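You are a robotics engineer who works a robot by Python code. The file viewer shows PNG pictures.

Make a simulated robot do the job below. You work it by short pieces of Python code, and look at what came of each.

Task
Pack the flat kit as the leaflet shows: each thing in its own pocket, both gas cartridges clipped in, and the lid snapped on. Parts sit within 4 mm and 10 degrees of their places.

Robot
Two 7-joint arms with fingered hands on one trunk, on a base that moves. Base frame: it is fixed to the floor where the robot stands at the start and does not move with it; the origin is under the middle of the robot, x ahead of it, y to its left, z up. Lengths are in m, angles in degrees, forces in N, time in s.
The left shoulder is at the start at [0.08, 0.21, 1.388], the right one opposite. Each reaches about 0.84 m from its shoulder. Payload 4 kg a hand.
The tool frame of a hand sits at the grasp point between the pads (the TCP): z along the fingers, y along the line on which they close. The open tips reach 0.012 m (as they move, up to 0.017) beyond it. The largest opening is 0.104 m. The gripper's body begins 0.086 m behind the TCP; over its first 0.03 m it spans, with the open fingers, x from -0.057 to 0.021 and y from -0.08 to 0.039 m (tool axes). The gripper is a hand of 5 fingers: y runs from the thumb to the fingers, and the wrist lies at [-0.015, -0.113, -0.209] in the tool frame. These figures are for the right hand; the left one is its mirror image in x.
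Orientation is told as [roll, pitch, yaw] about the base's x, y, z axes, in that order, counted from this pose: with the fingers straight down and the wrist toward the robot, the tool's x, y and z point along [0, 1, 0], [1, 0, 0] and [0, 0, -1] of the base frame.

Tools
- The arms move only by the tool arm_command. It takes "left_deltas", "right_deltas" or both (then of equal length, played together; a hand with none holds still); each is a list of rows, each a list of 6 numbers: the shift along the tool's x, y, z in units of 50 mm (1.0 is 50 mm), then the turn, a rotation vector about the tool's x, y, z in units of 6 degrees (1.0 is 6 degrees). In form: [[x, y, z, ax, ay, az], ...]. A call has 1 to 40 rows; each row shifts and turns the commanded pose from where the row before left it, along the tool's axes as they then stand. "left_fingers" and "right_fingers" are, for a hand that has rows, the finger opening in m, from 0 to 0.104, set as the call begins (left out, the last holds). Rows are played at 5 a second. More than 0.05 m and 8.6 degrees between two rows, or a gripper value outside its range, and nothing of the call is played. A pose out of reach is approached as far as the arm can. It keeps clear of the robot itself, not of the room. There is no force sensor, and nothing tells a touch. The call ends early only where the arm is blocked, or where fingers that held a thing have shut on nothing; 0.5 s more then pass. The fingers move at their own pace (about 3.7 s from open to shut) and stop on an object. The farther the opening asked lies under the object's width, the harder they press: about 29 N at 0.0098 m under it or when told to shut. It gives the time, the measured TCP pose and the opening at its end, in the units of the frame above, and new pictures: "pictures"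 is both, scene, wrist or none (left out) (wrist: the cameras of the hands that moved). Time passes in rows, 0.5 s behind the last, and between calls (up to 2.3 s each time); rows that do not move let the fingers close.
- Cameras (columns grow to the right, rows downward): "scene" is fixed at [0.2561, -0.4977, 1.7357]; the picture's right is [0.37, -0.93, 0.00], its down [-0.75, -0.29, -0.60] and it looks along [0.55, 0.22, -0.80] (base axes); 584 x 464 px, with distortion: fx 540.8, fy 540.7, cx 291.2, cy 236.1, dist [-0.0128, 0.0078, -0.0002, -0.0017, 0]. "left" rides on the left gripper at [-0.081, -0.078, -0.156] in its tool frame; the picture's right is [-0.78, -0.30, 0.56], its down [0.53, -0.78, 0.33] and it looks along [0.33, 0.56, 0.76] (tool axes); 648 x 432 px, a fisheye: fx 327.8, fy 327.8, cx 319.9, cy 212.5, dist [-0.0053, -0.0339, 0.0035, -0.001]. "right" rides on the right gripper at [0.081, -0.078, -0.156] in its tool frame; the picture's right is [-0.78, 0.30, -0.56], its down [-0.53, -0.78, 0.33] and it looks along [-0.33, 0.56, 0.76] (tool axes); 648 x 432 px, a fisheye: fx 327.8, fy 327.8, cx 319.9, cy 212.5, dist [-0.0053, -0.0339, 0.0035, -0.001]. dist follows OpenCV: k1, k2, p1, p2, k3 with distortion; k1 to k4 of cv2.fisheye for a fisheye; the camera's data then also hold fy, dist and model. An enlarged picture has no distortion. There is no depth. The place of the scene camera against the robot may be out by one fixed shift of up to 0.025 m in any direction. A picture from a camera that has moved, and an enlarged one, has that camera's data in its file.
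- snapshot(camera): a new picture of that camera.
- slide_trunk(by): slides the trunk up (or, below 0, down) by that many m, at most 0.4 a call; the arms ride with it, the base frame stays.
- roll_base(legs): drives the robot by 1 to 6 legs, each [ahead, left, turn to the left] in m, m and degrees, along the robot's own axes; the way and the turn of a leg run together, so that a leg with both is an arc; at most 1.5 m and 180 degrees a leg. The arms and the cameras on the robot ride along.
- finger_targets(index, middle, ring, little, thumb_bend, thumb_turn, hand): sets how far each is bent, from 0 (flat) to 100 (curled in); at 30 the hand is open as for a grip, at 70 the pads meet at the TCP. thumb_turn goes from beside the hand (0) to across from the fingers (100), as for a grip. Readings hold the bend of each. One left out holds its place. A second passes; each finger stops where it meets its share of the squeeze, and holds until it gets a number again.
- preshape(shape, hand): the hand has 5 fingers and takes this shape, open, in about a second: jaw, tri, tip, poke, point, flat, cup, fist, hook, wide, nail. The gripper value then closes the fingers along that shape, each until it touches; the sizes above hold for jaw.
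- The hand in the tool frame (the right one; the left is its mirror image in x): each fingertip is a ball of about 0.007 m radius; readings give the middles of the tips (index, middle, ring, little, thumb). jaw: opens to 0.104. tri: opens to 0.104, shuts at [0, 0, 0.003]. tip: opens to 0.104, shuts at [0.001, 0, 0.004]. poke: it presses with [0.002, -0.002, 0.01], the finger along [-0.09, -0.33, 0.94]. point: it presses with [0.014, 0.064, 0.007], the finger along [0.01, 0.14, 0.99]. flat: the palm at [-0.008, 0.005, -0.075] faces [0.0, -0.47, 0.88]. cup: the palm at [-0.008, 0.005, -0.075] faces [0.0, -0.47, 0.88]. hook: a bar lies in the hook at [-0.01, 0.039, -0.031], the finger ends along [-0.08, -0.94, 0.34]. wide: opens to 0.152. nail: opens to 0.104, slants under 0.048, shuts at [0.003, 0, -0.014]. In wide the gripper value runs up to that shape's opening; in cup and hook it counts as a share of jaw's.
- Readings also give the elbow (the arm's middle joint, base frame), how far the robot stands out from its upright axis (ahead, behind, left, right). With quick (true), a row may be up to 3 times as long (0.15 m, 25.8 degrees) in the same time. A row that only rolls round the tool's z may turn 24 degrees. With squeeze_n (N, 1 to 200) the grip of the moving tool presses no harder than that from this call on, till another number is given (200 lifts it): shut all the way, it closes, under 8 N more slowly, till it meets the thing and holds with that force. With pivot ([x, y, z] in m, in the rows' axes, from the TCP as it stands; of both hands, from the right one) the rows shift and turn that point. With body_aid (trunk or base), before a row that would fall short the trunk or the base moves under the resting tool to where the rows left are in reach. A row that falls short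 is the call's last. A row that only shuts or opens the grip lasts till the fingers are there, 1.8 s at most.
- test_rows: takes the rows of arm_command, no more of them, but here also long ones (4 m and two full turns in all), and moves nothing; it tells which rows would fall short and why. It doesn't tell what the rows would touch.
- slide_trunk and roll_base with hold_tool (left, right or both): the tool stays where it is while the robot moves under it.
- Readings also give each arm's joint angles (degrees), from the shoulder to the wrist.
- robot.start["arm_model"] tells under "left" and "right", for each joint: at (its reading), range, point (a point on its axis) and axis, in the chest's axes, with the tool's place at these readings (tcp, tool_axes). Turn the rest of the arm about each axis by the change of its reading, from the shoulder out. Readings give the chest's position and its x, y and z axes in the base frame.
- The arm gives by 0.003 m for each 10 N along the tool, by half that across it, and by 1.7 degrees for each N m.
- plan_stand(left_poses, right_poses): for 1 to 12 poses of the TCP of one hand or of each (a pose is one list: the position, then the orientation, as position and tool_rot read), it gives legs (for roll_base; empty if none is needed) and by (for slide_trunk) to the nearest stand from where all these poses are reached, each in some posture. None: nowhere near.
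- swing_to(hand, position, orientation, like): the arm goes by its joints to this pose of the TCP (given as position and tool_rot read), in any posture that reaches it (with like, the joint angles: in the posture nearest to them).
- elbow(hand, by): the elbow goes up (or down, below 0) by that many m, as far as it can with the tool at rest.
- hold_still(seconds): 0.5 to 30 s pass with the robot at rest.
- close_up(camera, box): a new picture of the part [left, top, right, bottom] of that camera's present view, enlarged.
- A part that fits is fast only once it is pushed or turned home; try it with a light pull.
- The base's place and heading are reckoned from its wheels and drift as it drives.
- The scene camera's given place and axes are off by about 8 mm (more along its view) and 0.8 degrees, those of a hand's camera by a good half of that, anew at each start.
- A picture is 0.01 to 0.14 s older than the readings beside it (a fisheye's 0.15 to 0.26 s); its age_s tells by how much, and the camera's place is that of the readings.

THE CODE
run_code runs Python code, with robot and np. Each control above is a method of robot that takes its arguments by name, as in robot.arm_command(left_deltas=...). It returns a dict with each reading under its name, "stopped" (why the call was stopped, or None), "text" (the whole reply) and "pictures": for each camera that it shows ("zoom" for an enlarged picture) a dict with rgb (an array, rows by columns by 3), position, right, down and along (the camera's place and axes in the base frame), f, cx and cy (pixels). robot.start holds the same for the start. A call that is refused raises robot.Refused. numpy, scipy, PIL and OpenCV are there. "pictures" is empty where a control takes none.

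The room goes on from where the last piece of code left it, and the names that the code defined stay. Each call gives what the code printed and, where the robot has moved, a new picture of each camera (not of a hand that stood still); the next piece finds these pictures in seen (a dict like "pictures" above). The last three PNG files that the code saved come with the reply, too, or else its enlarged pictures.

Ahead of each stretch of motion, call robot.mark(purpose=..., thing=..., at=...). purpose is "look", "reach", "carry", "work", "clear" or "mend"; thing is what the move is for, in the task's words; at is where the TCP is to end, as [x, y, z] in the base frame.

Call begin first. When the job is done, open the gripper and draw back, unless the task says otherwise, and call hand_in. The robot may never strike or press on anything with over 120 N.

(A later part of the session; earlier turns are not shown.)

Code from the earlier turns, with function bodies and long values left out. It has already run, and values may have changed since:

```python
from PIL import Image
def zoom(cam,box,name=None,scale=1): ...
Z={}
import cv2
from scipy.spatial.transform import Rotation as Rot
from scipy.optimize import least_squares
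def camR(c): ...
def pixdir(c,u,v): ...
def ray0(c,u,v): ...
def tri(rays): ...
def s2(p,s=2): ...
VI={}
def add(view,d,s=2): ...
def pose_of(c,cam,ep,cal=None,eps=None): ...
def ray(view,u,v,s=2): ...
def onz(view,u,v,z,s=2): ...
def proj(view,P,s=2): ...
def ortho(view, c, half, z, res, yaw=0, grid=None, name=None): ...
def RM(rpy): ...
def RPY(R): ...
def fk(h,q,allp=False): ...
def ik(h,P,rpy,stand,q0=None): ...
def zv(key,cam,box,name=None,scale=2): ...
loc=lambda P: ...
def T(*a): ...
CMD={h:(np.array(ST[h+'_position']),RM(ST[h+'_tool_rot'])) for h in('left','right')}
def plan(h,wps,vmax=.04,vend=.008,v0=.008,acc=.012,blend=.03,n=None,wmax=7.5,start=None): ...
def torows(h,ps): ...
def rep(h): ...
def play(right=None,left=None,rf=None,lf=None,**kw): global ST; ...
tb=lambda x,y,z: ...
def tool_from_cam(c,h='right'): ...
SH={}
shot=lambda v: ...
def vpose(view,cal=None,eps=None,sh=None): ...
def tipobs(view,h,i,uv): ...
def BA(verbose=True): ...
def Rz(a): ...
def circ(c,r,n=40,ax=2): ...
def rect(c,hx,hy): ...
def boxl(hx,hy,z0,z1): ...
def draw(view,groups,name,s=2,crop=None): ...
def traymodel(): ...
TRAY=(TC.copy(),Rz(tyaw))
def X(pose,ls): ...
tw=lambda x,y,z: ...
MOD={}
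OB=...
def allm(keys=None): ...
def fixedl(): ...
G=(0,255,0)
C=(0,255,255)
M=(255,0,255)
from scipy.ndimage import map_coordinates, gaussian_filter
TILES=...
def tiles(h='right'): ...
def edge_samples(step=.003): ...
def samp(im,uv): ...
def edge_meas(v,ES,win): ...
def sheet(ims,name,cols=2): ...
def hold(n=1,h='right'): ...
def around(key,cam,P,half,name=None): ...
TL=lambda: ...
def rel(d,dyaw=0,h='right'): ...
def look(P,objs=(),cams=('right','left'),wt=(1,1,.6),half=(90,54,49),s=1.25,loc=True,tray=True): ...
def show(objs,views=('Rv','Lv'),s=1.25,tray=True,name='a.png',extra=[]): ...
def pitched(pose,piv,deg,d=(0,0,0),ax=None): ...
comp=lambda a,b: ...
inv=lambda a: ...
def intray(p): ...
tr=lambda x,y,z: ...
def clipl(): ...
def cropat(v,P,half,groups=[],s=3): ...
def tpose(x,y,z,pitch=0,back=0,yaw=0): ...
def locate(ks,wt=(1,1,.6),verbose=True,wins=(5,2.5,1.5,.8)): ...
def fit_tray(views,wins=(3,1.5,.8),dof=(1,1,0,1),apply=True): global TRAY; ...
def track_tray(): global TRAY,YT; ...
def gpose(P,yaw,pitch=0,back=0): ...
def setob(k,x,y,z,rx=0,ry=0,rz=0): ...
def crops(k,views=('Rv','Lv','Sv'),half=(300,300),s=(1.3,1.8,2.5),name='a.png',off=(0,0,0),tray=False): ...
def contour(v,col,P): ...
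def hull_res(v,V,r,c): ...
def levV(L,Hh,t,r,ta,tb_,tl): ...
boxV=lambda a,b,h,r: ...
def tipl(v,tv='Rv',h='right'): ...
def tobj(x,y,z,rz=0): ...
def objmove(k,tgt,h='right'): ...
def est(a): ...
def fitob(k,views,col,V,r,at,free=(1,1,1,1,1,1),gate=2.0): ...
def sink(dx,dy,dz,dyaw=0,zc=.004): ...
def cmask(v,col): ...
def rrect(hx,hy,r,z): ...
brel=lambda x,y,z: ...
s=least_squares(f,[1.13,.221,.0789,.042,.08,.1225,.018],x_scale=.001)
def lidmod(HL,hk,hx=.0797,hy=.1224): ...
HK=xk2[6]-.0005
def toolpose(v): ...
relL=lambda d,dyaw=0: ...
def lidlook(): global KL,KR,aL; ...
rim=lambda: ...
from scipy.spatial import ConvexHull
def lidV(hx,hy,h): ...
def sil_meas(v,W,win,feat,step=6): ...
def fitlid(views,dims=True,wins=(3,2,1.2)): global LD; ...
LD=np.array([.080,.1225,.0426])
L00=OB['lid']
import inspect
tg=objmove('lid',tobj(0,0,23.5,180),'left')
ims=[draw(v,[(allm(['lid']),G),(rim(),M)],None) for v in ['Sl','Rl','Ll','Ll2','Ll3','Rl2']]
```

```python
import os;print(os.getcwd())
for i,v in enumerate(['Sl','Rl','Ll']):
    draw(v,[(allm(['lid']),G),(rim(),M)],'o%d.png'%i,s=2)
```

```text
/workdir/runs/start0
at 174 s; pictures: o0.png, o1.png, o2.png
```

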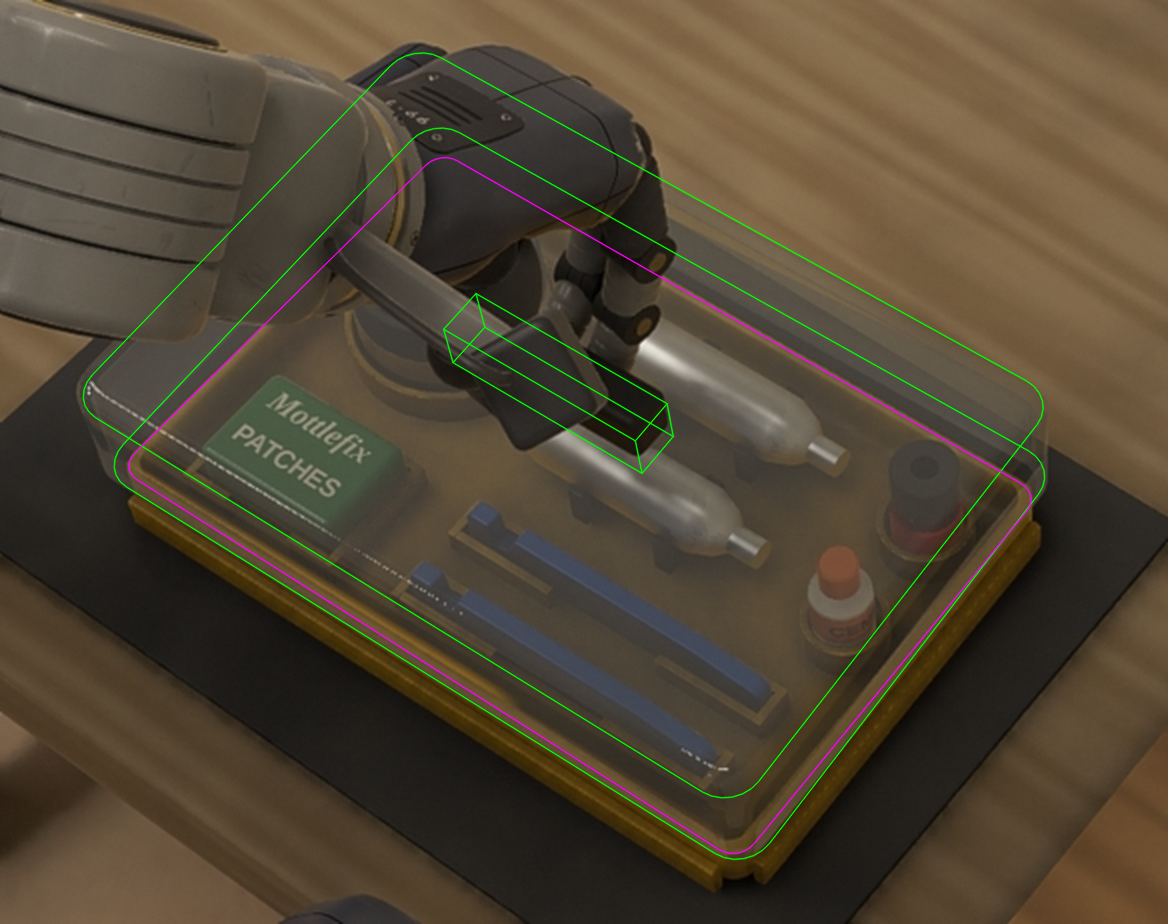

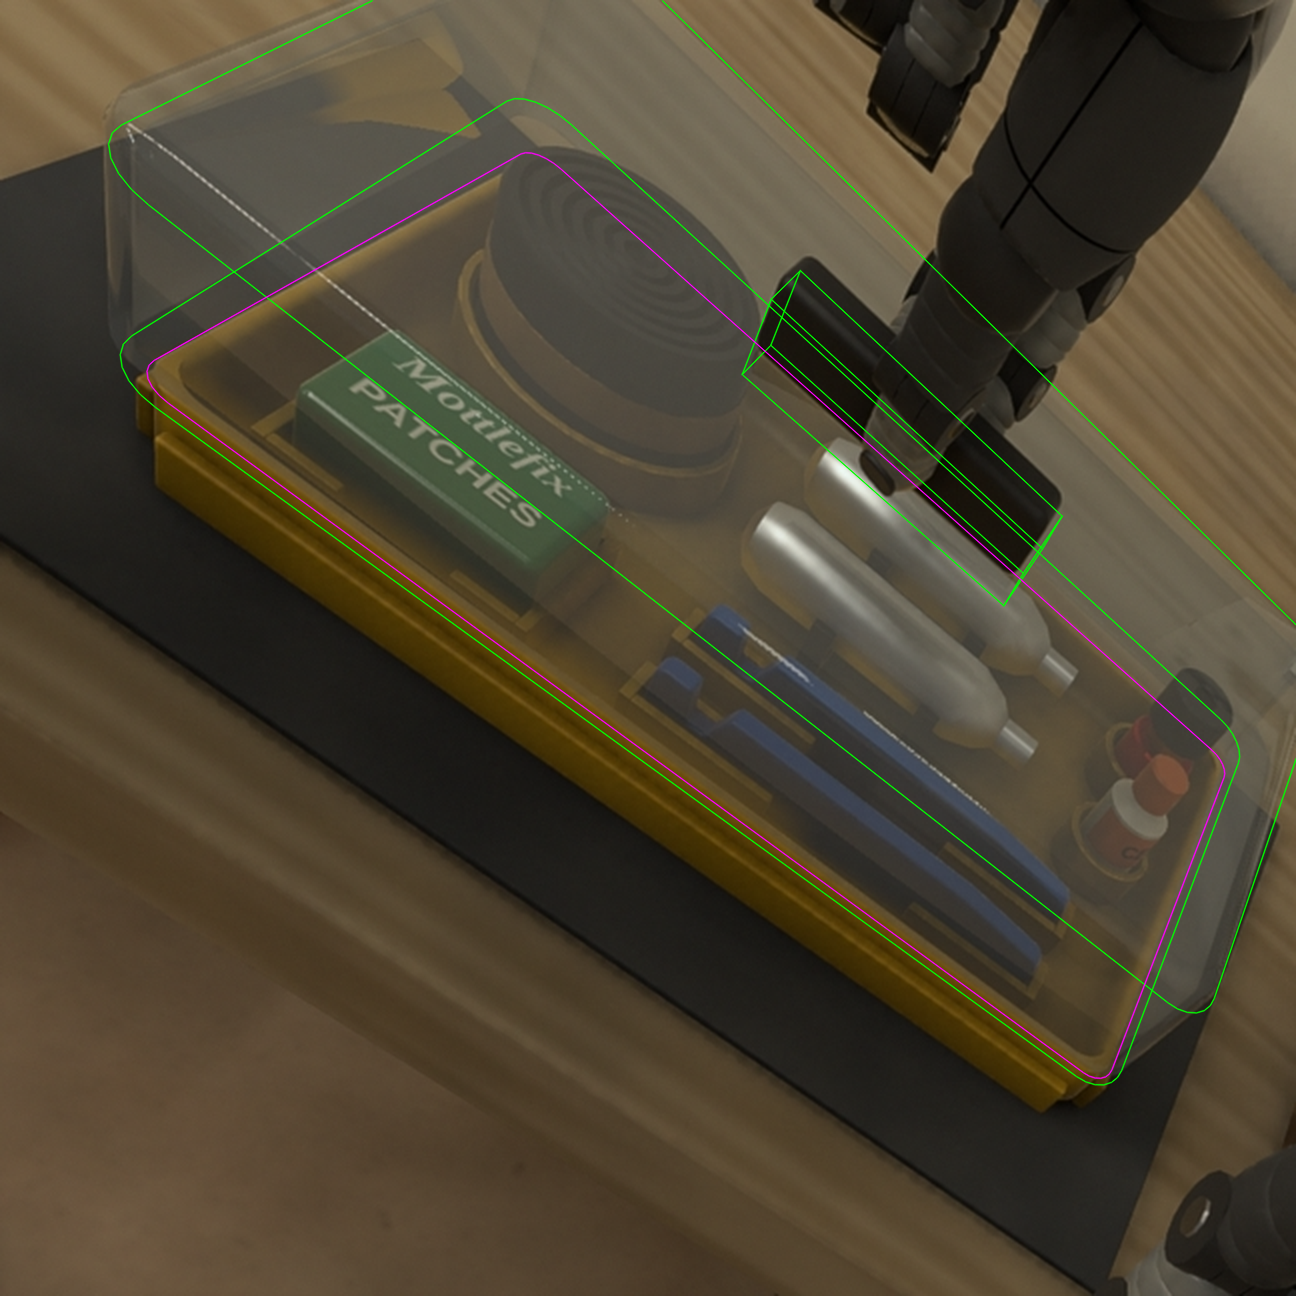

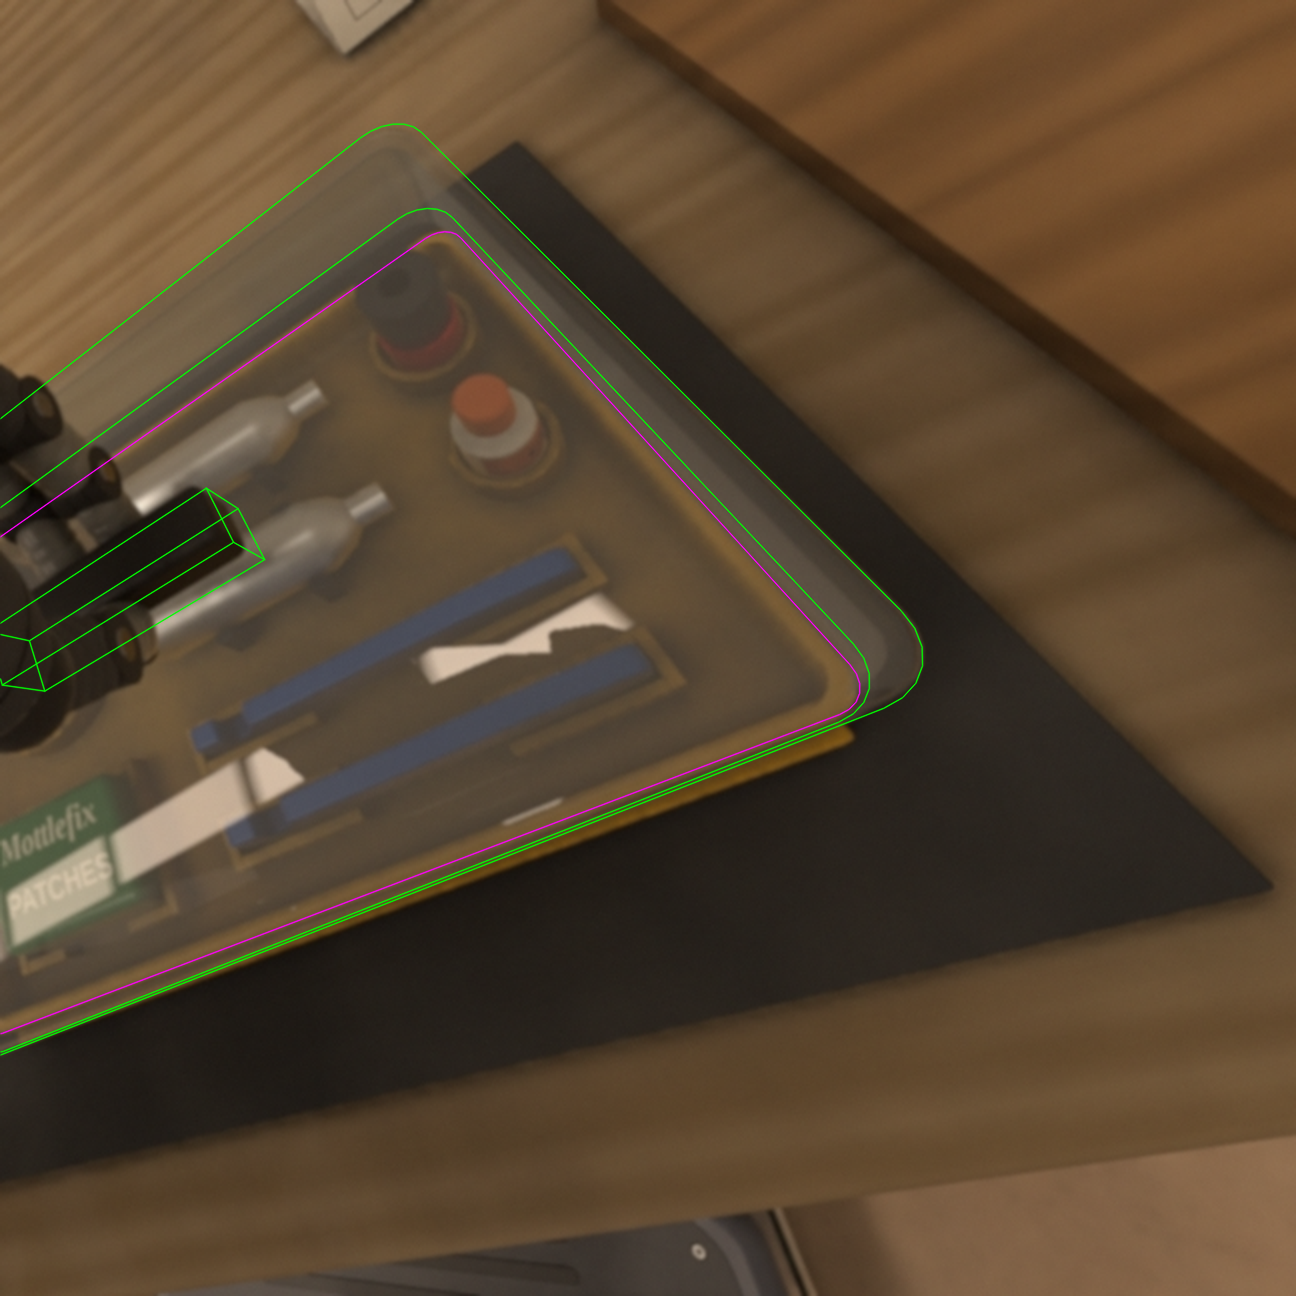

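```python
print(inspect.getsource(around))
LD0=LD.copy()
allv=['Sl','Rl','Ll','Ll2','Ll3','Rl2']
for vs in (['Sl','Rl','Rl2'],allv):
  for st in [(0,0,23.5),(1,2,23.5),(0,3,23.5)]:
    LD=np.array([.0797,.1224,.042]);OB['lid']=('lid',tobj(*st,180));fitlid(vs,dims=True,wins=(4,3,2,1.2))
ims=[]
for cam in ('scene','right'):
  for nm,P in (('nl',tw(-.075,.118,.03)),('nr',tw(-.075,-.118,.03)),('fr',tw(.075,-.118,.03))):
    k=cam[0]+nm;around(k,cam,P,.035);ims.append(Image.fromarray(Z[k]['rgb']).resize((600,600)))
sheet(ims,'a.png',3)
```

```text
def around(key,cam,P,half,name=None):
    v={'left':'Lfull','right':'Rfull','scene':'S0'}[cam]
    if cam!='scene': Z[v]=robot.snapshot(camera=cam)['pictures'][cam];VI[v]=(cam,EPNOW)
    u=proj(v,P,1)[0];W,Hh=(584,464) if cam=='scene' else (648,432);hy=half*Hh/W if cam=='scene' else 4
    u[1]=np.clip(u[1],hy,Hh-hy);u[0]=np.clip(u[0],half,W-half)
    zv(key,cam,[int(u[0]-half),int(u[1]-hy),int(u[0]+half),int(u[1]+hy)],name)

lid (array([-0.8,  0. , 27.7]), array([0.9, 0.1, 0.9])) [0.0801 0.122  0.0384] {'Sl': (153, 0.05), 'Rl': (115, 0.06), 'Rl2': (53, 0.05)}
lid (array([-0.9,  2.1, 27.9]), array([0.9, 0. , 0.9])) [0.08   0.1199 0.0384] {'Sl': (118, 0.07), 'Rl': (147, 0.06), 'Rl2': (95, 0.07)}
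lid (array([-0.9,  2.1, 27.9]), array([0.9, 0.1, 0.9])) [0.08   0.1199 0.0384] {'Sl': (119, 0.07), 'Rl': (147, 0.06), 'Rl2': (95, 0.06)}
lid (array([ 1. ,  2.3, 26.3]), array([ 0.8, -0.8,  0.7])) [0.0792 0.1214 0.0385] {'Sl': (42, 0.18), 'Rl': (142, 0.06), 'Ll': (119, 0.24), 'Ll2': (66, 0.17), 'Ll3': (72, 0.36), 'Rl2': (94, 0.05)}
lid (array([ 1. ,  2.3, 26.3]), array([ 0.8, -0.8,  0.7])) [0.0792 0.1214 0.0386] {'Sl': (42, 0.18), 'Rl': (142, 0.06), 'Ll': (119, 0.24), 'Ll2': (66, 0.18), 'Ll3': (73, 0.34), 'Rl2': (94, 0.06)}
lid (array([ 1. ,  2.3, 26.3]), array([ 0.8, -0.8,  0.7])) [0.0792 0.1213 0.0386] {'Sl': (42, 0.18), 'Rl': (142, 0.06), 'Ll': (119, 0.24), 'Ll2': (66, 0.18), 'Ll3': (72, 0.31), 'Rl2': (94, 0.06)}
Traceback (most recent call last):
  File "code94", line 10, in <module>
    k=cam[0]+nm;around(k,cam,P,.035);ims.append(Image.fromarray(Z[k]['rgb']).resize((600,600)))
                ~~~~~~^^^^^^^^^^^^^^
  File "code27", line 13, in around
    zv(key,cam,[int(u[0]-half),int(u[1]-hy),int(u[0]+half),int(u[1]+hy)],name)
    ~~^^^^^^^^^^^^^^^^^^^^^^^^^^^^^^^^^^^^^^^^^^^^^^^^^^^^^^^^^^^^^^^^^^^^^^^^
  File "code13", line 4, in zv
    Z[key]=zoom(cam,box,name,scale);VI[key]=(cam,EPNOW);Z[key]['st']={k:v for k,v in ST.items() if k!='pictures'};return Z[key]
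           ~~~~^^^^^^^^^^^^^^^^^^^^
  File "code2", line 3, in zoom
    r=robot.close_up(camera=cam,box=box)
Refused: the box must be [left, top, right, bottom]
at 174 s; pictures: none, as the robot has not moved
```

```python
LD=np.array([.080,.120,.0384]);OB['lid']=('lid',tobj(-.9,2.1,27.9,180));fitlid(['Sl','Rl','Rl2'],dims=False,wins=(3,2,1.2))
ims=[];ims2=[]
for cam,h in (('scene',22),('right',30)):
  for nm,P in (('nl',tw(-.075,.118,.025)),('nr',tw(-.075,-.118,.02)),('fr',tw(.075,-.118,.025))):
    k=cam[0]+nm;around(k,cam,P,h);ims.append(draw(k,[],None,s=1));ims2.append(draw(k,[(allm(['lid']),G),(rim(),M)],None,s=1))
sheet(ims,'a.png',3);sheet(ims2,'b.png',3)
```

```text
lid (array([-0.8,  2.1, 27.8]), array([0.9, 0. , 0.9])) [0.08   0.12   0.0384] {'Sl': (119, 0.06), 'Rl': (146, 0.05), 'Rl2': (94, 0.06)}
at 174 s; pictures: a.png, b.png
```

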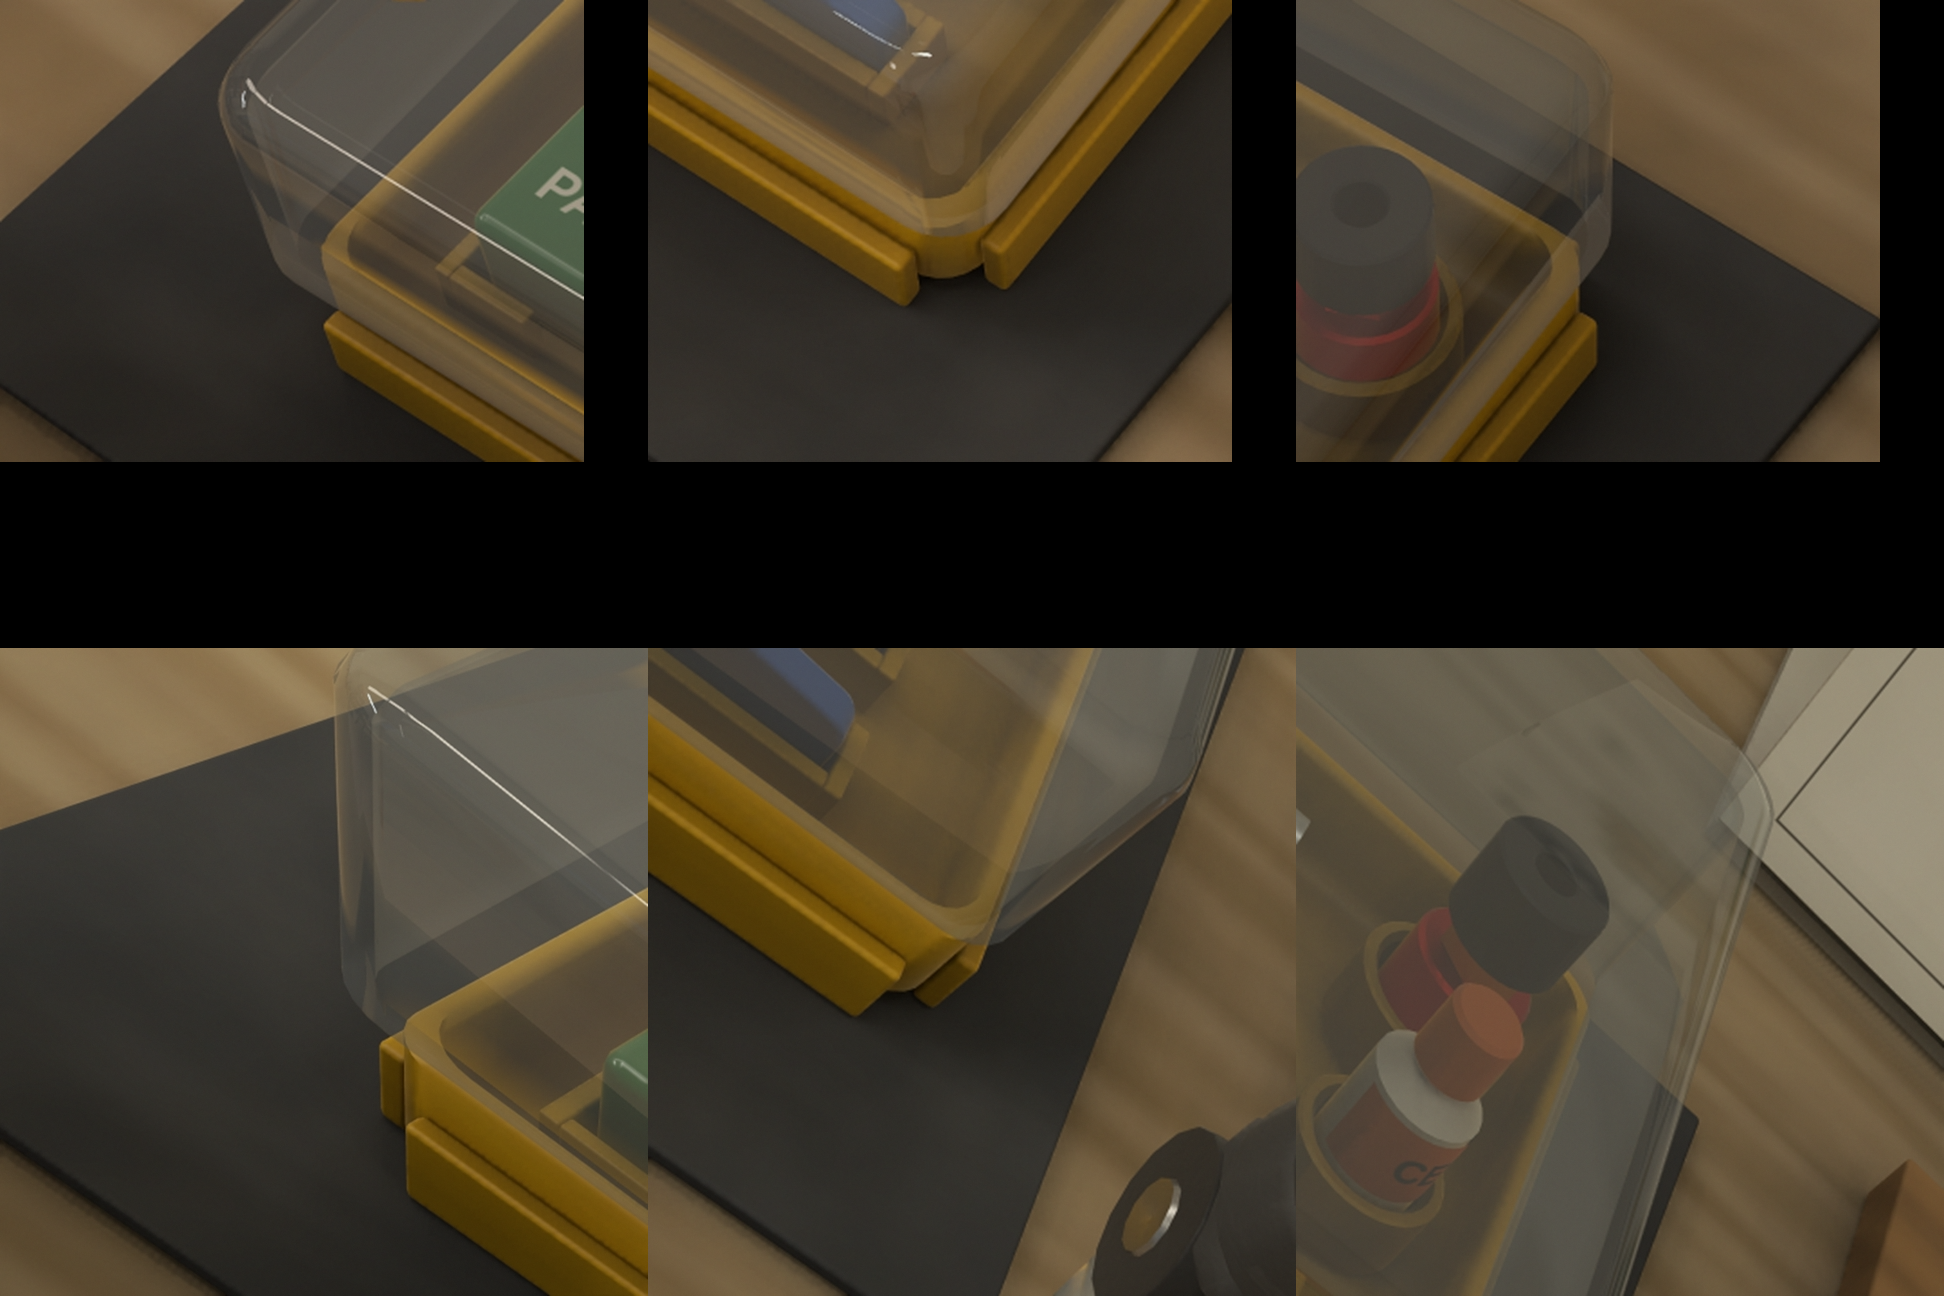

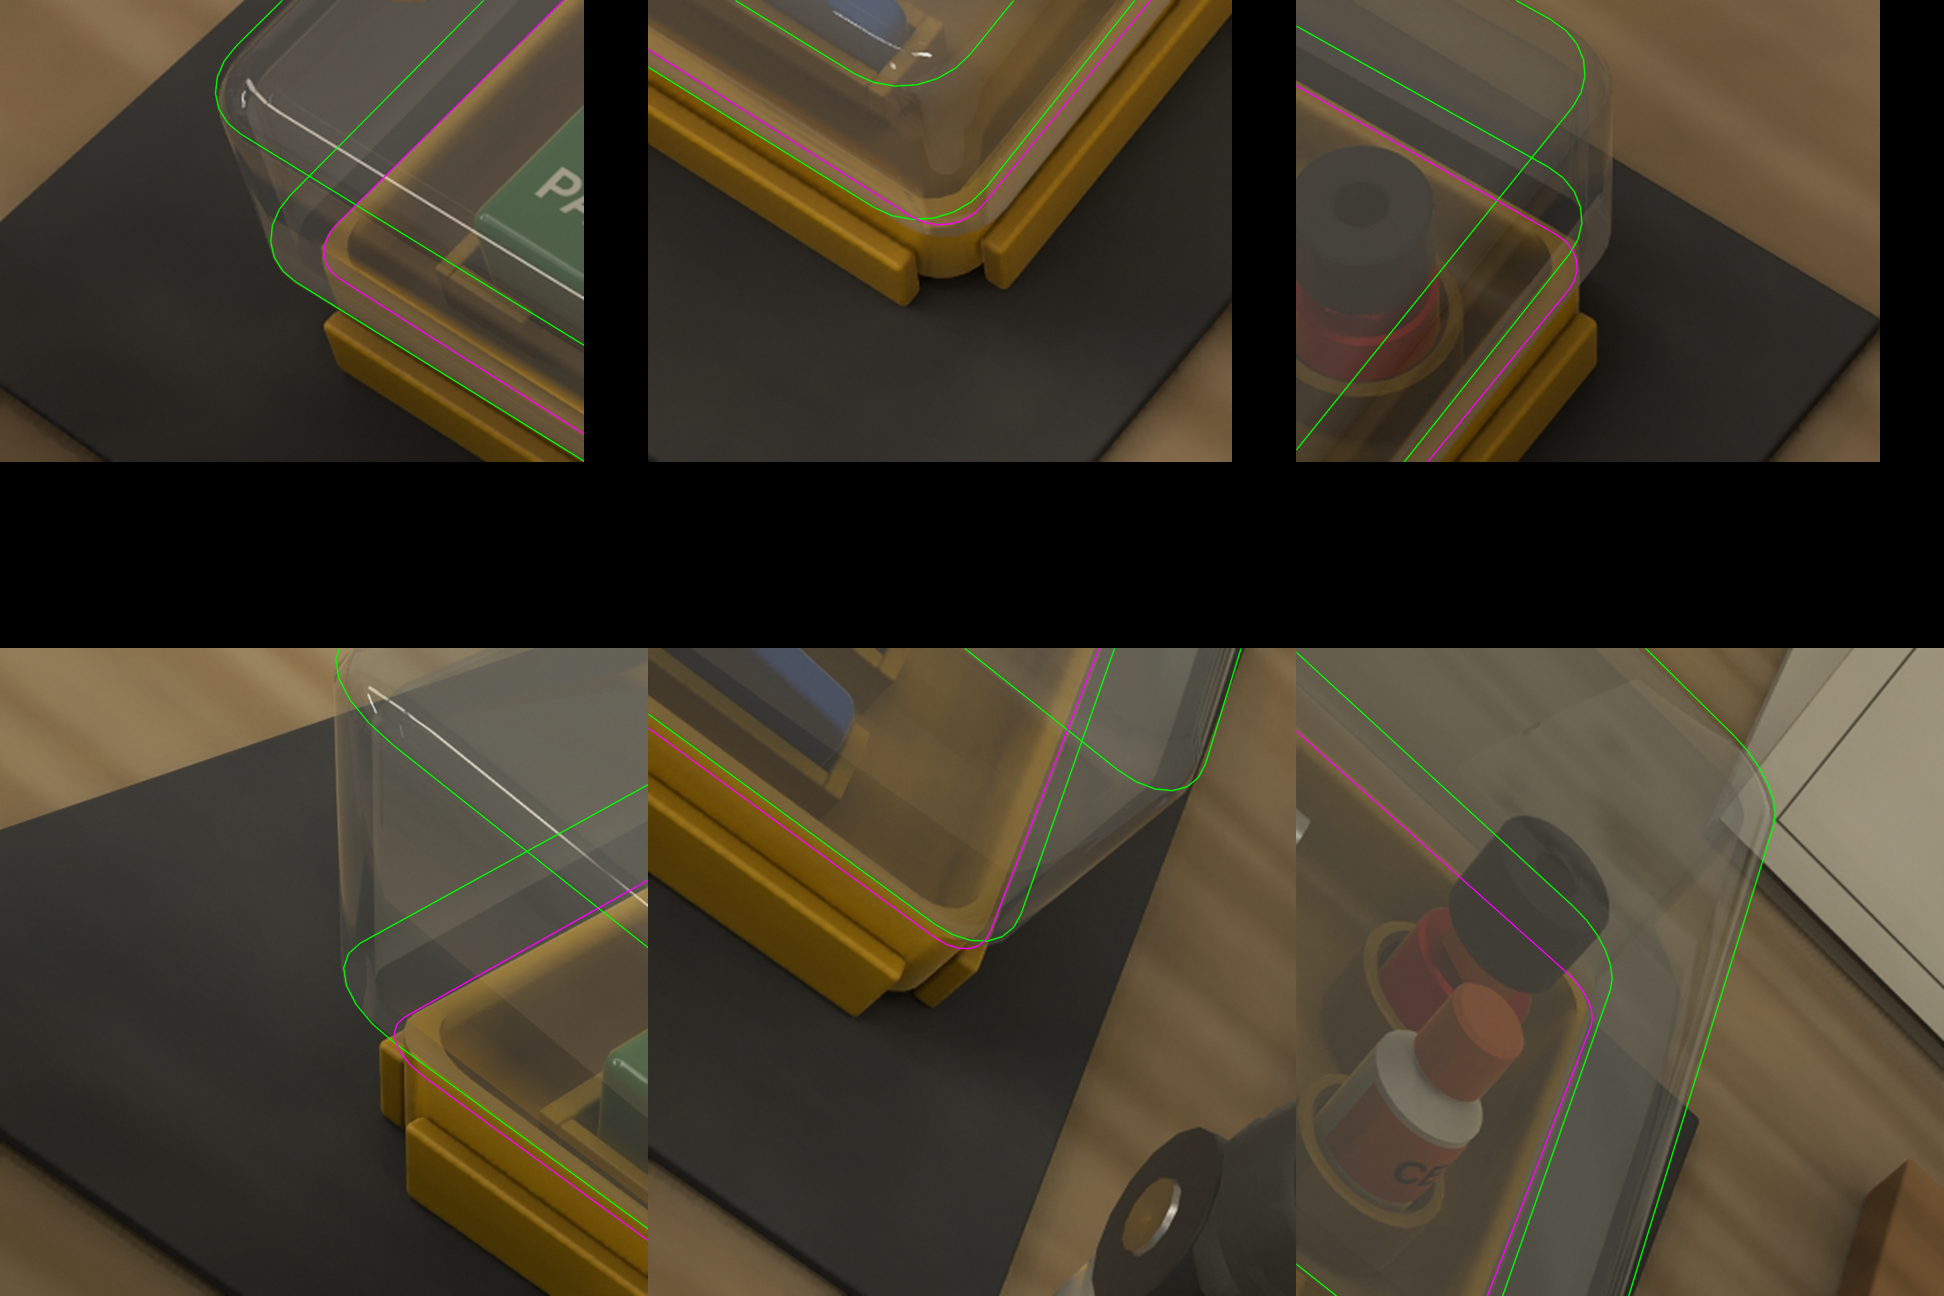

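```python
print(TILES)
zv('Lt1','left',[400,90,520,210]);zv('Lt2','left',[490,210,610,330]);zv('Lt3','left',[220,320,330,430])
sheet([draw(k,[],None,s=1) for k in ('Lt1','Lt2','Lt3')],'a.png',3)
```

```text
{'right': [[0, 0, 216, 216], [150, 0, 366, 216], [320, 0, 536, 216], [0, 180, 216, 396], [170, 150, 386, 366], [330, 216, 546, 432]], 'left': [[320, 0, 500, 180], [440, 0, 648, 208], [360, 150, 576, 366], [170, 0, 350, 150], [160, 250, 340, 432]]}
at 174 s; pictures: a.png
```

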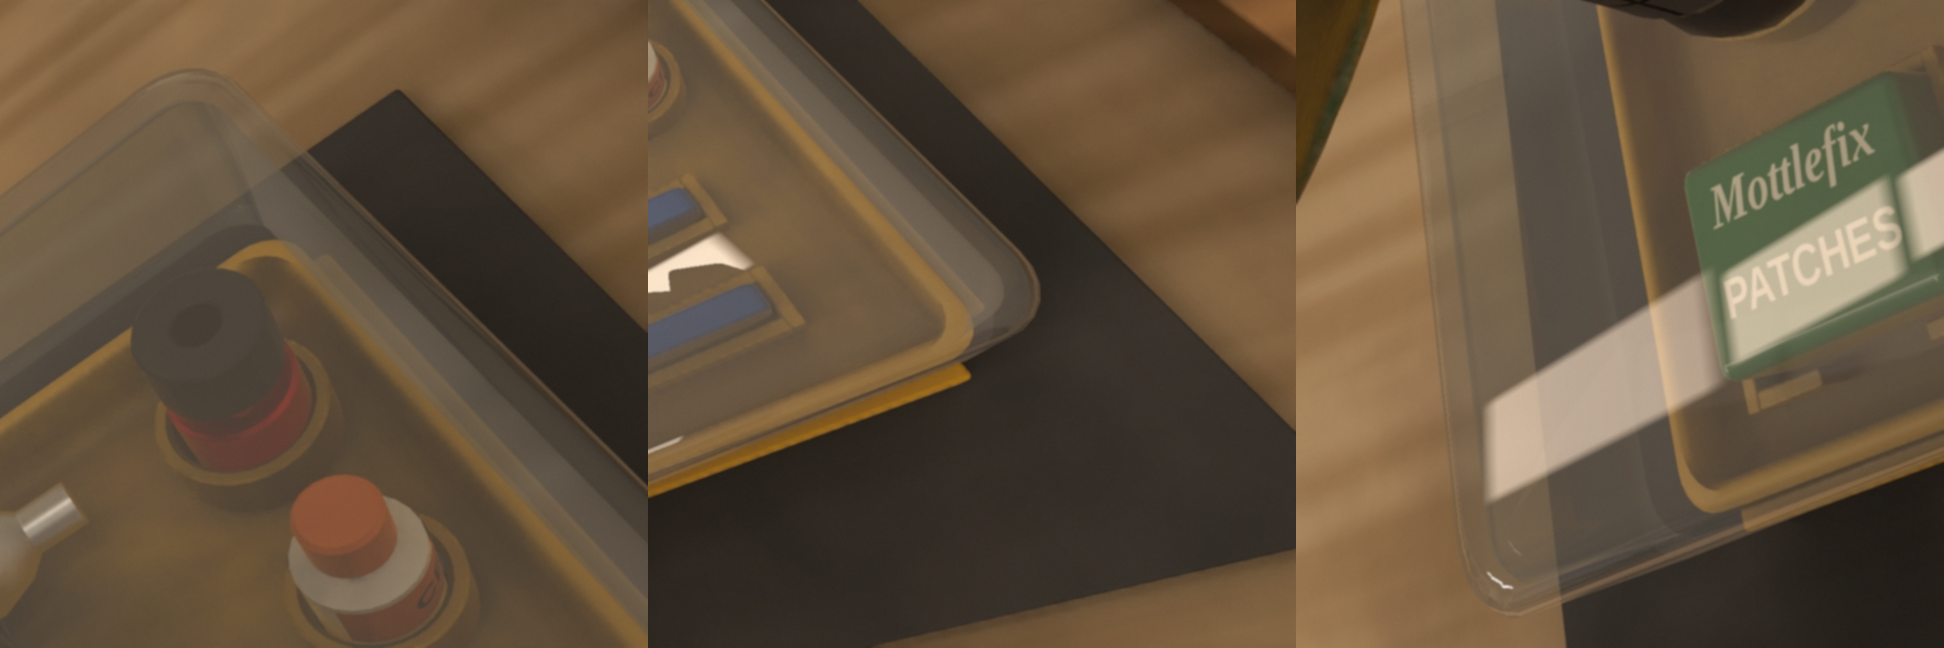

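```python
def trayV(d):
    wx,wy,zr,Lx,Ly,zl,lx,ly,rc=d
    V=[np.vstack([rrect(wx,wy,rc,0)[:-1],rrect(wx,wy,rc,zr)[:-1]])]
    for s in(1,-1):
        V.append(np.array([[s*a,b,c] for a in(wx,Lx) for b in(ly,-ly) for c in(0,zl)]))
        V.append(np.array([[b,s*a,c] for a in(wy,Ly) for b in(lx,-lx) for c in(0,zl)]))
    return np.vstack(V),np.concatenate([[i]*len(v) for i,v in enumerate(V)])
def lidV2(hx,hy,h,r): return np.vstack([rrect(hx,hy,r,0)[:-1],rrect(hx,hy,r,h-.0015)[:-1],rrect(hx-.0015,hy-.0015,r-.0015,h)[:-1]])
def sil2(v,W,ids,win,feat,okf,thr):
    c=Z[v]
    if 'g1' not in c: c['g1']=gaussian_filter(c['rgb'].astype(np.float32),(1,1,0))
    im=c['g1'];uv=proj(v,W,1);hv_=ConvexHull(uv).vertices;p,R=vpose(v);out=[];Hh,Wd=im.shape[:2]
    if (((W-p)@R)[:,2]<.01).any(): return out
    for a,b in zip(hv_,np.roll(hv_,-1)):
        if ids is not None and ids[a]!=ids[b]: continue
        L3=np.linalg.norm(W[b]-W[a]);m=max(1,int(L3/.003));t=uv[b]-uv[a];t/=np.linalg.norm(t);n=np.array([t[1],-t[0]])
        for s in (np.arange(m)+.5)/m:
            P=W[a]+(W[b]-W[a])*s;u=proj(v,P,1)[0]
            if not(10<u[0]<Wd-10 and 10<u[1]<Hh-10): continue
            w3=np.cross(W[b]-W[a],P-p);w3/=np.linalg.norm(w3);sc=abs((proj(v,P+w3*.001,1)[0]-u)@n)
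            ss=np.linspace(-win-.7,win+.7,int((2*win+1.4)/.1)+1)
            y=np.mean([samp(im,u+t*k+np.outer(ss*sc,n)) for k in((-3,0,3) if L3>.01 else (0,))],0);F=feat(y);g=-np.gradient(gaussian_filter(F,2));k=7+np.argmax(g[7:-7])
            if k in(7,len(g)-8) or F[k-7]-F[k+7]<thr or not okf(y[k-7],y[k+7]): continue
            out.append((a,b,s,u+n*ss[k]*sc,n/sc))
    return out
TD=np.array([.075,.118,.020,.0795,.1225,.012,.069,.112,.008]);LD2=np.array([.080,.122,.0384,.010]);TR2=TRAY
MATV=fixedl()[0][:-1]
def joint(views,wins=(3,2,1.2,1),freedims=1.,cams=('right','left')):
    global TD,LD2,TR2,MS
    keys={c:shot([v for v in views if VI[v][0]==c][0]) for c in cams};S0={c:np.array(SH[k]).copy() for c,k in keys.items()}
    dp=lambda p,x:(p[0]+x[:3]/1000,Rot.from_rotvec(np.radians(x[3:6])).as_matrix()@p[1])
    for win in wins:
        pl=OB['lid'][1];Sc={c:np.array(SH[k]).copy() for c,k in keys.items()}
        def geo(x):
            T=dp(TR2,np.array([x[6],x[7],x[8]*ZF,x[22]*ZF,x[23]*ZF,x[24]]));tv,ids=trayV(TD+x[9:18]/1000*freedims)
            return dict(l=X(dp(pl,x[:6]),[lidV2(*(LD2+x[18:22]/1000*freedims))])[0],t=X(T,[tv])[0],m=MATV),ids,T
        g0,ids,_=geo(np.zeros(40));MS={}
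        yf=lambda y:y[:,0]-y[:,2]
        for v in views:
            ms={'l':sil2(v,g0['l'],None,win,lambda y:y[:,2]-.4*y[:,0],lambda a,b:True,4),'m':sil2(v,MATV,None,win,lambda y:-y[:,0],lambda a,b:a[0]-a[2]<25 and b[0]-b[2]>30,15),'t':[]}
            for i in range(5):
                I=np.where(ids==i)[0]
                ms['t']+=[(I[m[0]],I[m[1]])+m[2:] for m in sil2(v,g0['t'][I],None,min(win,1.6),yf,lambda a,b:b[0]-b[2]<26 and a[0]-a[2]>36,18)]
            # drop points hidden inside other parts
            hs=[cv2.convexHull(proj(v,g0['t'][ids==i],1).astype(np.float32)) for i in range(5)]
            ms['t']=[m for m in ms['t'] if all(cv2.pointPolygonTest(hs[i],tuple(map(float,proj(v,g0['t'][m[0]]*(1-m[2])+g0['t'][m[1]]*m[2],1)[0])),False)<0 for i in range(5) if i!=ids[m[0]])]
            for k,m in ms.items():
                if m: MS[v,k]=[np.array(z) for z in zip(*m)]
        def f(x,d=False):
            g,_,_=geo(x);pr=[]
            for j,(c,k) in enumerate(keys.items()):
                SH[k]=Sc[c]+x[25+6*j:31+6*j]/1000;pr.append((SH[k]-S0[c])/np.array([.003]*3+[.005]*3)*.3)
            e={vk:((proj(vk[0],g[vk[1]][a]*(1-s[:,None])+g[vk[1]][b]*s[:,None],1)-U)*N).sum(1) for vk,(a,b,s,U,N) in MS.items()}
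            return e if d else np.r_[np.concatenate(list(e.values())),x*.05,np.concatenate(pr)]
        x=least_squares(f,np.zeros(25+6*len(keys)),loss='cauchy',f_scale=max(.3,win*.3)).x;e=f(x,True)
        TR2=geo(x)[2];OB['lid']=('lid',dp(pl,x[:6]));TD=TD+x[9:18]/1000*freedims;LD2=LD2+x[18:22]/1000*freedims
    MOD['lid']=lidmod(LD2[2],HK,LD2[0],LD2[1])
    q=comp(inv(TR2),comp(OB['lid'][1],(np.zeros(3),Rz(180))))
    print('lid in tray',(q[0]*1000).round(1),Rot.from_matrix(q[1]).as_euler('xyz',degrees=True).round(2),'tray moved',intray(TR2));print(' TD',(TD*1000).round(1),'LD',(LD2*1000).round(1))
    for c in('scene',)+tuple(cams):
        print(' ',c,{k:(len(a),float(np.median(np.abs(a)).round(2))) for k in 'ltm' for a in [np.concatenate([z for vk,z in e.items() if vk[1]==k and VI[vk[0]][0]==c]+[np.zeros(0)])] if len(a)},(SH[keys[c]]*1000).round(1) if c in keys else '')
ZF=0
def trayl():
    wx,wy,zr,Lx,Ly,zl,lx,ly,rc=TD
    L=[rrect(wx,wy,rc,zr)]
    for s in(1,-1): L+=[np.array([[s*Lx,ly,0],[s*Lx,ly,zl],[s*Lx,-ly,zl],[s*Lx,-ly,0],[s*Lx,ly,0]]),np.array([[lx,s*Ly,0],[lx,s*Ly,zl],[-lx,s*Ly,zl],[-lx,s*Ly,0],[lx,s*Ly,0]])]
    return X(TR2,L)
zv('Sm','scene',[110,190,315,353]);zv('Rm','right',[90,0,330,230])
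VW=['Sl','Sm','snl','snr','sfr','Rl','Rl2','Rm','rnl','rnr','rfr','Ll','Ll2','Lt1','Lt2','Lt3']
OB['lid']=('lid',comp(TRAY,(np.array([-.0008,0,.0277]),Rot.from_euler('xyz',[.9,.1,.9],degrees=True).as_matrix()@Rz(180))))
joint(VW)
sheet([draw(k,[(allm(['lid']),G),(trayl(),M)],None,s=1) for k in ('snl','snr','sfr','rnl','rnr','rfr','Lt1','Lt2','Lt3')],'a.png',3)
```

```text
lid in tray [ 0.6  1.5 23.2] [ 1.   -0.72  0.91] tray moved (array([0.7, 0.7, 0. ]), array([ 0.,  0., -0.]))
 TD [ 76.3 118.5  17.6  80.3 122.   10.8  69.9 111.6   8.6] LD [ 79.9 122.3  40.    9. ]
  scene {'l': (483, 0.2), 't': (496, 0.19), 'm': (105, 0.3)} 
  right {'l': (546, 0.09), 't': (433, 0.11), 'm': (198, 0.11)} [-5.3 -1.9 -0.4  5.3  3.   1.7]
  left {'l': (386, 0.15), 't': (230, 0.09), 'm': (265, 0.02)} [-5.  -1.2 -0.4  3.2 -6.6  0.9]
at 174 s; pictures: a.png
```

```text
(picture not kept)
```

```python
SHsave={k:np.array(v).copy() for k,v in SH.items()}
ks=shot('Sl');print(ks,SH.get(ks),{shot(v) for v in VW})
src=inspect.getsource(joint).replace("'m':sil2(v,MATV,None,win,lambda y:-y[:,0],lambda a,b:a[0]-a[2]<25 and b[0]-b[2]>30,15)","'m':[] if not USEMAT else sil2(v,MATV,None,win,lambda y:-y[:,0],lambda a,b:a[0]-a[2]<25 and b[0]-b[2]>30,15)").replace('np.zeros(40)','np.zeros(50)')
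exec(src);JSRC=src
USEMAT=False
for i in range(2): joint(VW,wins=(2.5,2,1.2))
sheet([draw(k,[(allm(['lid']),G),(trayl(),M)],None,s=1) for k in ('snl','snr','sfr','rnl','rnr','rfr','Lt1','Lt2','Lt3')],'a.png',3)
```

```text
('scene', np.float64(0.2561), np.float64(-0.4977), np.float64(1.7357)) None {('right', np.float64(0.4579), np.float64(-0.1217), np.float64(1.0625)), ('left', np.float64(0.662), np.float64(-0.2175), np.float64(1.0524)), ('scene', np.float64(0.2561), np.float64(-0.4977), np.float64(1.7357))}
lid in tray [ 0.6  1.4 23.7] [ 0.9  -0.83  0.85] tray moved (array([0.3, 0.4, 0. ]), array([ 0.,  0., -0.]))
 TD [ 75.9 118.5  18.3  79.8 121.7  12.3  70.  111.9   8.2] LD [ 79.6 122.3  40.5   8.4]
  scene {'l': (490, 0.15), 't': (506, 0.13)} 
  right {'l': (559, 0.1), 't': (444, 0.12)} [-6.3 -1.5  0.3  3.2  2.3  1.1]
  left {'l': (394, 0.15), 't': (236, 0.12)} [ -6.8  -3.   -1.5  10.2 -14.2   1. ]
lid in tray [ 0.6  1.4 23.8] [ 0.9  -0.88  0.85] tray moved (array([0.3, 0.4, 0. ]), array([ 0.,  0., -0.]))
 TD [ 75.9 118.5  18.3  79.8 121.7  12.3  70.  112.    8.2] LD [ 79.6 122.3  40.4   8.5]
  scene {'l': (488, 0.16), 't': (507, 0.12)} 
  right {'l': (559, 0.09), 't': (447, 0.11)} [-6.3 -1.4  0.3  3.1  2.2  1. ]
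  left {'l': (395, 0.14), 't': (238, 0.12)} [ -7.   -3.2  -1.6  10.7 -15.1   1. ]
at 174 s; pictures: a.png
```

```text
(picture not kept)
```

```python
def lidV2(hx,hy,h,r,c,tp):
    V=[rrect(hx,hy,r,0)[:-1]]
    for a in np.radians([0,30,60,90]):
        d=c*(1-np.cos(a))+tp;V.append(rrect(hx-d,hy-d,r-d*.8,h-c+c*np.sin(a))[:-1])
    return np.vstack(V)
src=JSRC.replace('x[18:22]','x[18:24]');exec(src)
for k,v in SHsave.items(): SH[k]=v.copy()
for um in (True,False):
    USEMAT=um
    LD2=np.array([.081,.1235,.040,.009,.004,0])
    for i in range(2): joint(VW,wins=(2.5,2,1.2))
sheet([draw(k,[(allm(['lid']),G),(trayl(),M)],None,s=1) for k in ('snl','snr','sfr','rnl','rnr','rfr','Lt1','Lt2','Lt3')],'a.png',3)
```

```text
lid in tray [ 0.8  1.8 22.7] [ 0.79 -0.36  0.85] tray moved (array([0.8, 0.8, 0. ]), array([0., 0., 0.]))
 TD [ 76.3 118.5  17.7  80.4 122.   10.3  70.  111.8   8.3] LD [ 80.2 122.9  44.1  10.    9.1  -0.2]
  scene {'l': (482, 0.14), 't': (498, 0.13), 'm': (107, 0.26)} 
  right {'l': (552, 0.06), 't': (453, 0.06), 'm': (208, 0.07)} [-6.2 -0.5 -1.9  1.  -2.2  1.3]
  left {'l': (398, 0.23), 't': (233, 0.07), 'm': (262, 0.11)} [-4.1 -0.2  0.4  0.4 -2.9  1. ]
lid in tray [ 0.8  1.8 22.7] [ 0.79 -0.36  0.85] tray moved (array([0.8, 0.8, 0. ]), array([0., 0., 0.]))
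 TD [ 76.3 118.5  17.8  80.4 122.   10.3  70.1 111.8   8.4] LD [ 80.2 122.9  44.1  10.    9.1  -0.2]
  scene {'l': (482, 0.14), 't': (500, 0.14), 'm': (107, 0.26)} 
  right {'l': (551, 0.06), 't': (451, 0.08), 'm': (208, 0.06)} [-6.2 -0.5 -1.9  0.9 -2.3  1.3]
  left {'l': (399, 0.24), 't': (232, 0.09), 'm': (264, 0.12)} [-4.1 -0.2  0.4  0.4 -2.8  1.1]
lid in tray [ 0.9  2.  23.1] [ 0.64 -0.63  0.8 ] tray moved (array([0.5, 0.6, 0. ]), array([0., 0., 0.]))
 TD [ 76.  118.2  18.9  80.  121.9  11.1  70.  111.9   8. ] LD [ 80.1 123.1  45.5  10.3  11.   -0.2]
  scene {'l': (482, 0.13), 't': (501, 0.12)} 
  right {'l': (554, 0.06), 't': (446, 0.05)} [-7.9  2.2 -3.1 -5.4 -8.8 -2.6]
  left {'l': (396, 0.16), 't': (234, 0.14)} [ -5.9  -0.3  -0.2   2.2 -11.    0.5]
lid in tray [ 1.   2.  23.1] [ 0.62 -0.63  0.78] tray moved (array([0.5, 0.6, 0. ]), array([0., 0., 0.]))
 TD [ 76.1 118.2  18.9  79.9 121.9  11.1  70.  111.9   8.3] LD [ 80.1 123.   45.4  10.2  10.6   0. ]
  scene {'l': (486, 0.13), 't': (501, 0.11)} 
  right {'l': (551, 0.05), 't': (433, 0.05)} [-8.   2.1 -3.3 -5.6 -9.3 -2.3]
  left {'l': (387, 0.18), 't': (235, 0.12)} [ -6.1  -0.2  -0.4   1.9 -12.1   0.8]
at 174 s; pictures: a.png
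```

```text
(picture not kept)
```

```python
for k,v in SHsave.items(): SH[k]=v.copy()
USEMAT=True;LD2=np.array([.0802,.1229,.044,.010,.009,0]);joint(VW,wins=(2,1.2))
T2=lambda x,y,z:comp(TR2,(np.array([x,y,z])/1000,Rz(180)))
tg=objmove('lid',T2(0,0,20.5),'left');print(tg[0],RPY(tg[1]))
aLv=vpose('Ll');cm0=CMD['left']
play(left=plan('left',[tg],n=2))
def look3(prevcam,prevcmd,lidpose):
    OB['lid']=('lid',lidpose)
    zv('Sl','scene',[132,185,300,328]);zv('Sm','scene',[110,190,315,353]);zv('Rl','right',[120,0,360,170]);zv('Rm','right',[90,0,330,230]);zv('Rl2','right',[240,0,400,160])
    zv('Ll','left',[290,90,600,400]);zv('Ll2','left',[200,250,380,430]);zv('Lt1','left',[400,90,520,210]);zv('Lt2','left',[490,210,610,330]);zv('Lt3','left',[220,320,330,430])
    for v,want in(('Ll',comp(comp(CMD['left'],inv(prevcmd)),prevcam)),('Rl',RCAM)):
        k=shot(v);SH[k]=np.zeros(6);p,R=vpose(v);SH[k]=np.r_[want[0]-p,Rot.from_matrix(want[1]@R.T).as_rotvec()]
    for cam,h in (('scene',22),('right',30)):
        for nm,P in (('nl',tw(-.075,.118,.025)),('nr',tw(-.075,-.118,.02)),('fr',tw(.075,-.118,.025))): around(cam[0]+nm,cam,P,h)
RCAM=vpose('Rl')
look3(aLv,cm0,T2(0,0,20.5))
joint(VW,wins=(3,2,1.2),freedims=0.)
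def show(name='a.png',ov=True): sheet([draw(k,[(X(OB['lid'][1],[rrect(LD2[0],LD2[1],LD2[3],0)]),G),(trayl(),M)] if ov else [],None,s=1) for k in ('snl','snr','sfr','rnl','rnr','rfr','Lt1','Lt2','Lt3')],name,3)
show()
```

```text
lid in tray [ 0.9  1.9 22.6] [ 0.81 -0.31  0.86] tray moved (array([0.7, 0.8, 0. ]), array([0., 0., 0.]))
 TD [ 76.4 118.5  17.9  80.2 122.    9.9  70.1 111.9   8.7] LD [ 80.2 122.8  44.3  10.    9.5  -0.2]
  scene {'l': (481, 0.15), 't': (495, 0.14), 'm': (107, 0.26)} 
  right {'l': (554, 0.06), 't': (453, 0.08), 'm': (208, 0.06)} [-6.2 -0.3 -2.   0.8 -2.5  1.1]
  left {'l': (399, 0.22), 't': (233, 0.12), 'm': (262, 0.11)} [-4.1 -0.2  0.4  0.4 -2.8  1.2]
[ 0.7586 -0.1535  0.899 ] [  0.4799  -1.2048 -11.8054]
left t 175.0 stop None pos [0.7575, -0.1491, 0.8985] rot [0.7, -1.4, -11.9] err mm [-1.1  4.4 -0.5] cmdrot [  0.5  -1.2 -11.8] w 0.0097
  tips [[-0.0091, 0.0117, 0.0051], [0.0094, 0.0132, 0.0039], [0.0261, -0.0044, -0.0665], [0.0373, -0.0065, -0.0696], [-0.0009, -0.0135, 0.0021]] bend [65.0, 66.0, 100.0, 100.0, 66.0, 100.0] q [-57.2, 44.5, -15.1, 54.5, -27.5, -91.7, 78.4] chest [0.475, 0.2142, 1.2715]
["left joints allow a turn about the tool's z of: [160.0, -40.0]"]
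lid in tray [ 0.3  0.5 20. ] [0.07 0.22 0.7 ] tray moved (array([0.6, 0.6, 0. ]), array([ 0.,  0., -0.]))
 TD [ 76.4 118.5  17.9  80.2 122.    9.9  70.1 111.9   8.7] LD [ 80.2 122.8  44.3  10.    9.5  -0.2]
  scene {'l': (492, 0.32), 't': (484, 0.2), 'm': (107, 0.26)} 
  right {'l': (583, 0.11), 't': (478, 0.17), 'm': (247, 0.05)} [-5.9 -0.8 -1.4  3.2 -0.1  0. ]
  left {'l': (363, 0.31), 't': (230, 0.11), 'm': (236, 0.12)} [ -4.6  -2.3  -0.5   7.5 -13.4   6.2]
at 175 s; pictures: scene, a.png
```

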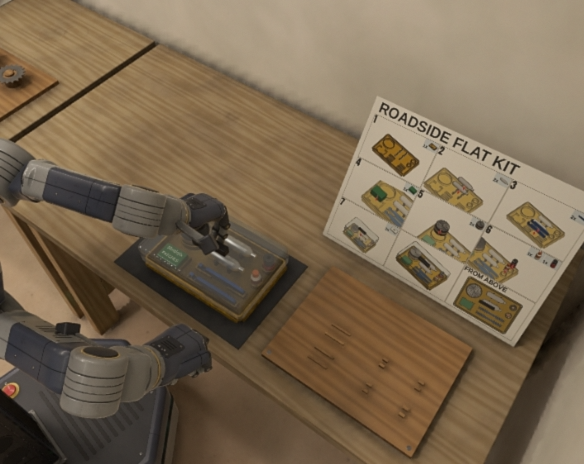

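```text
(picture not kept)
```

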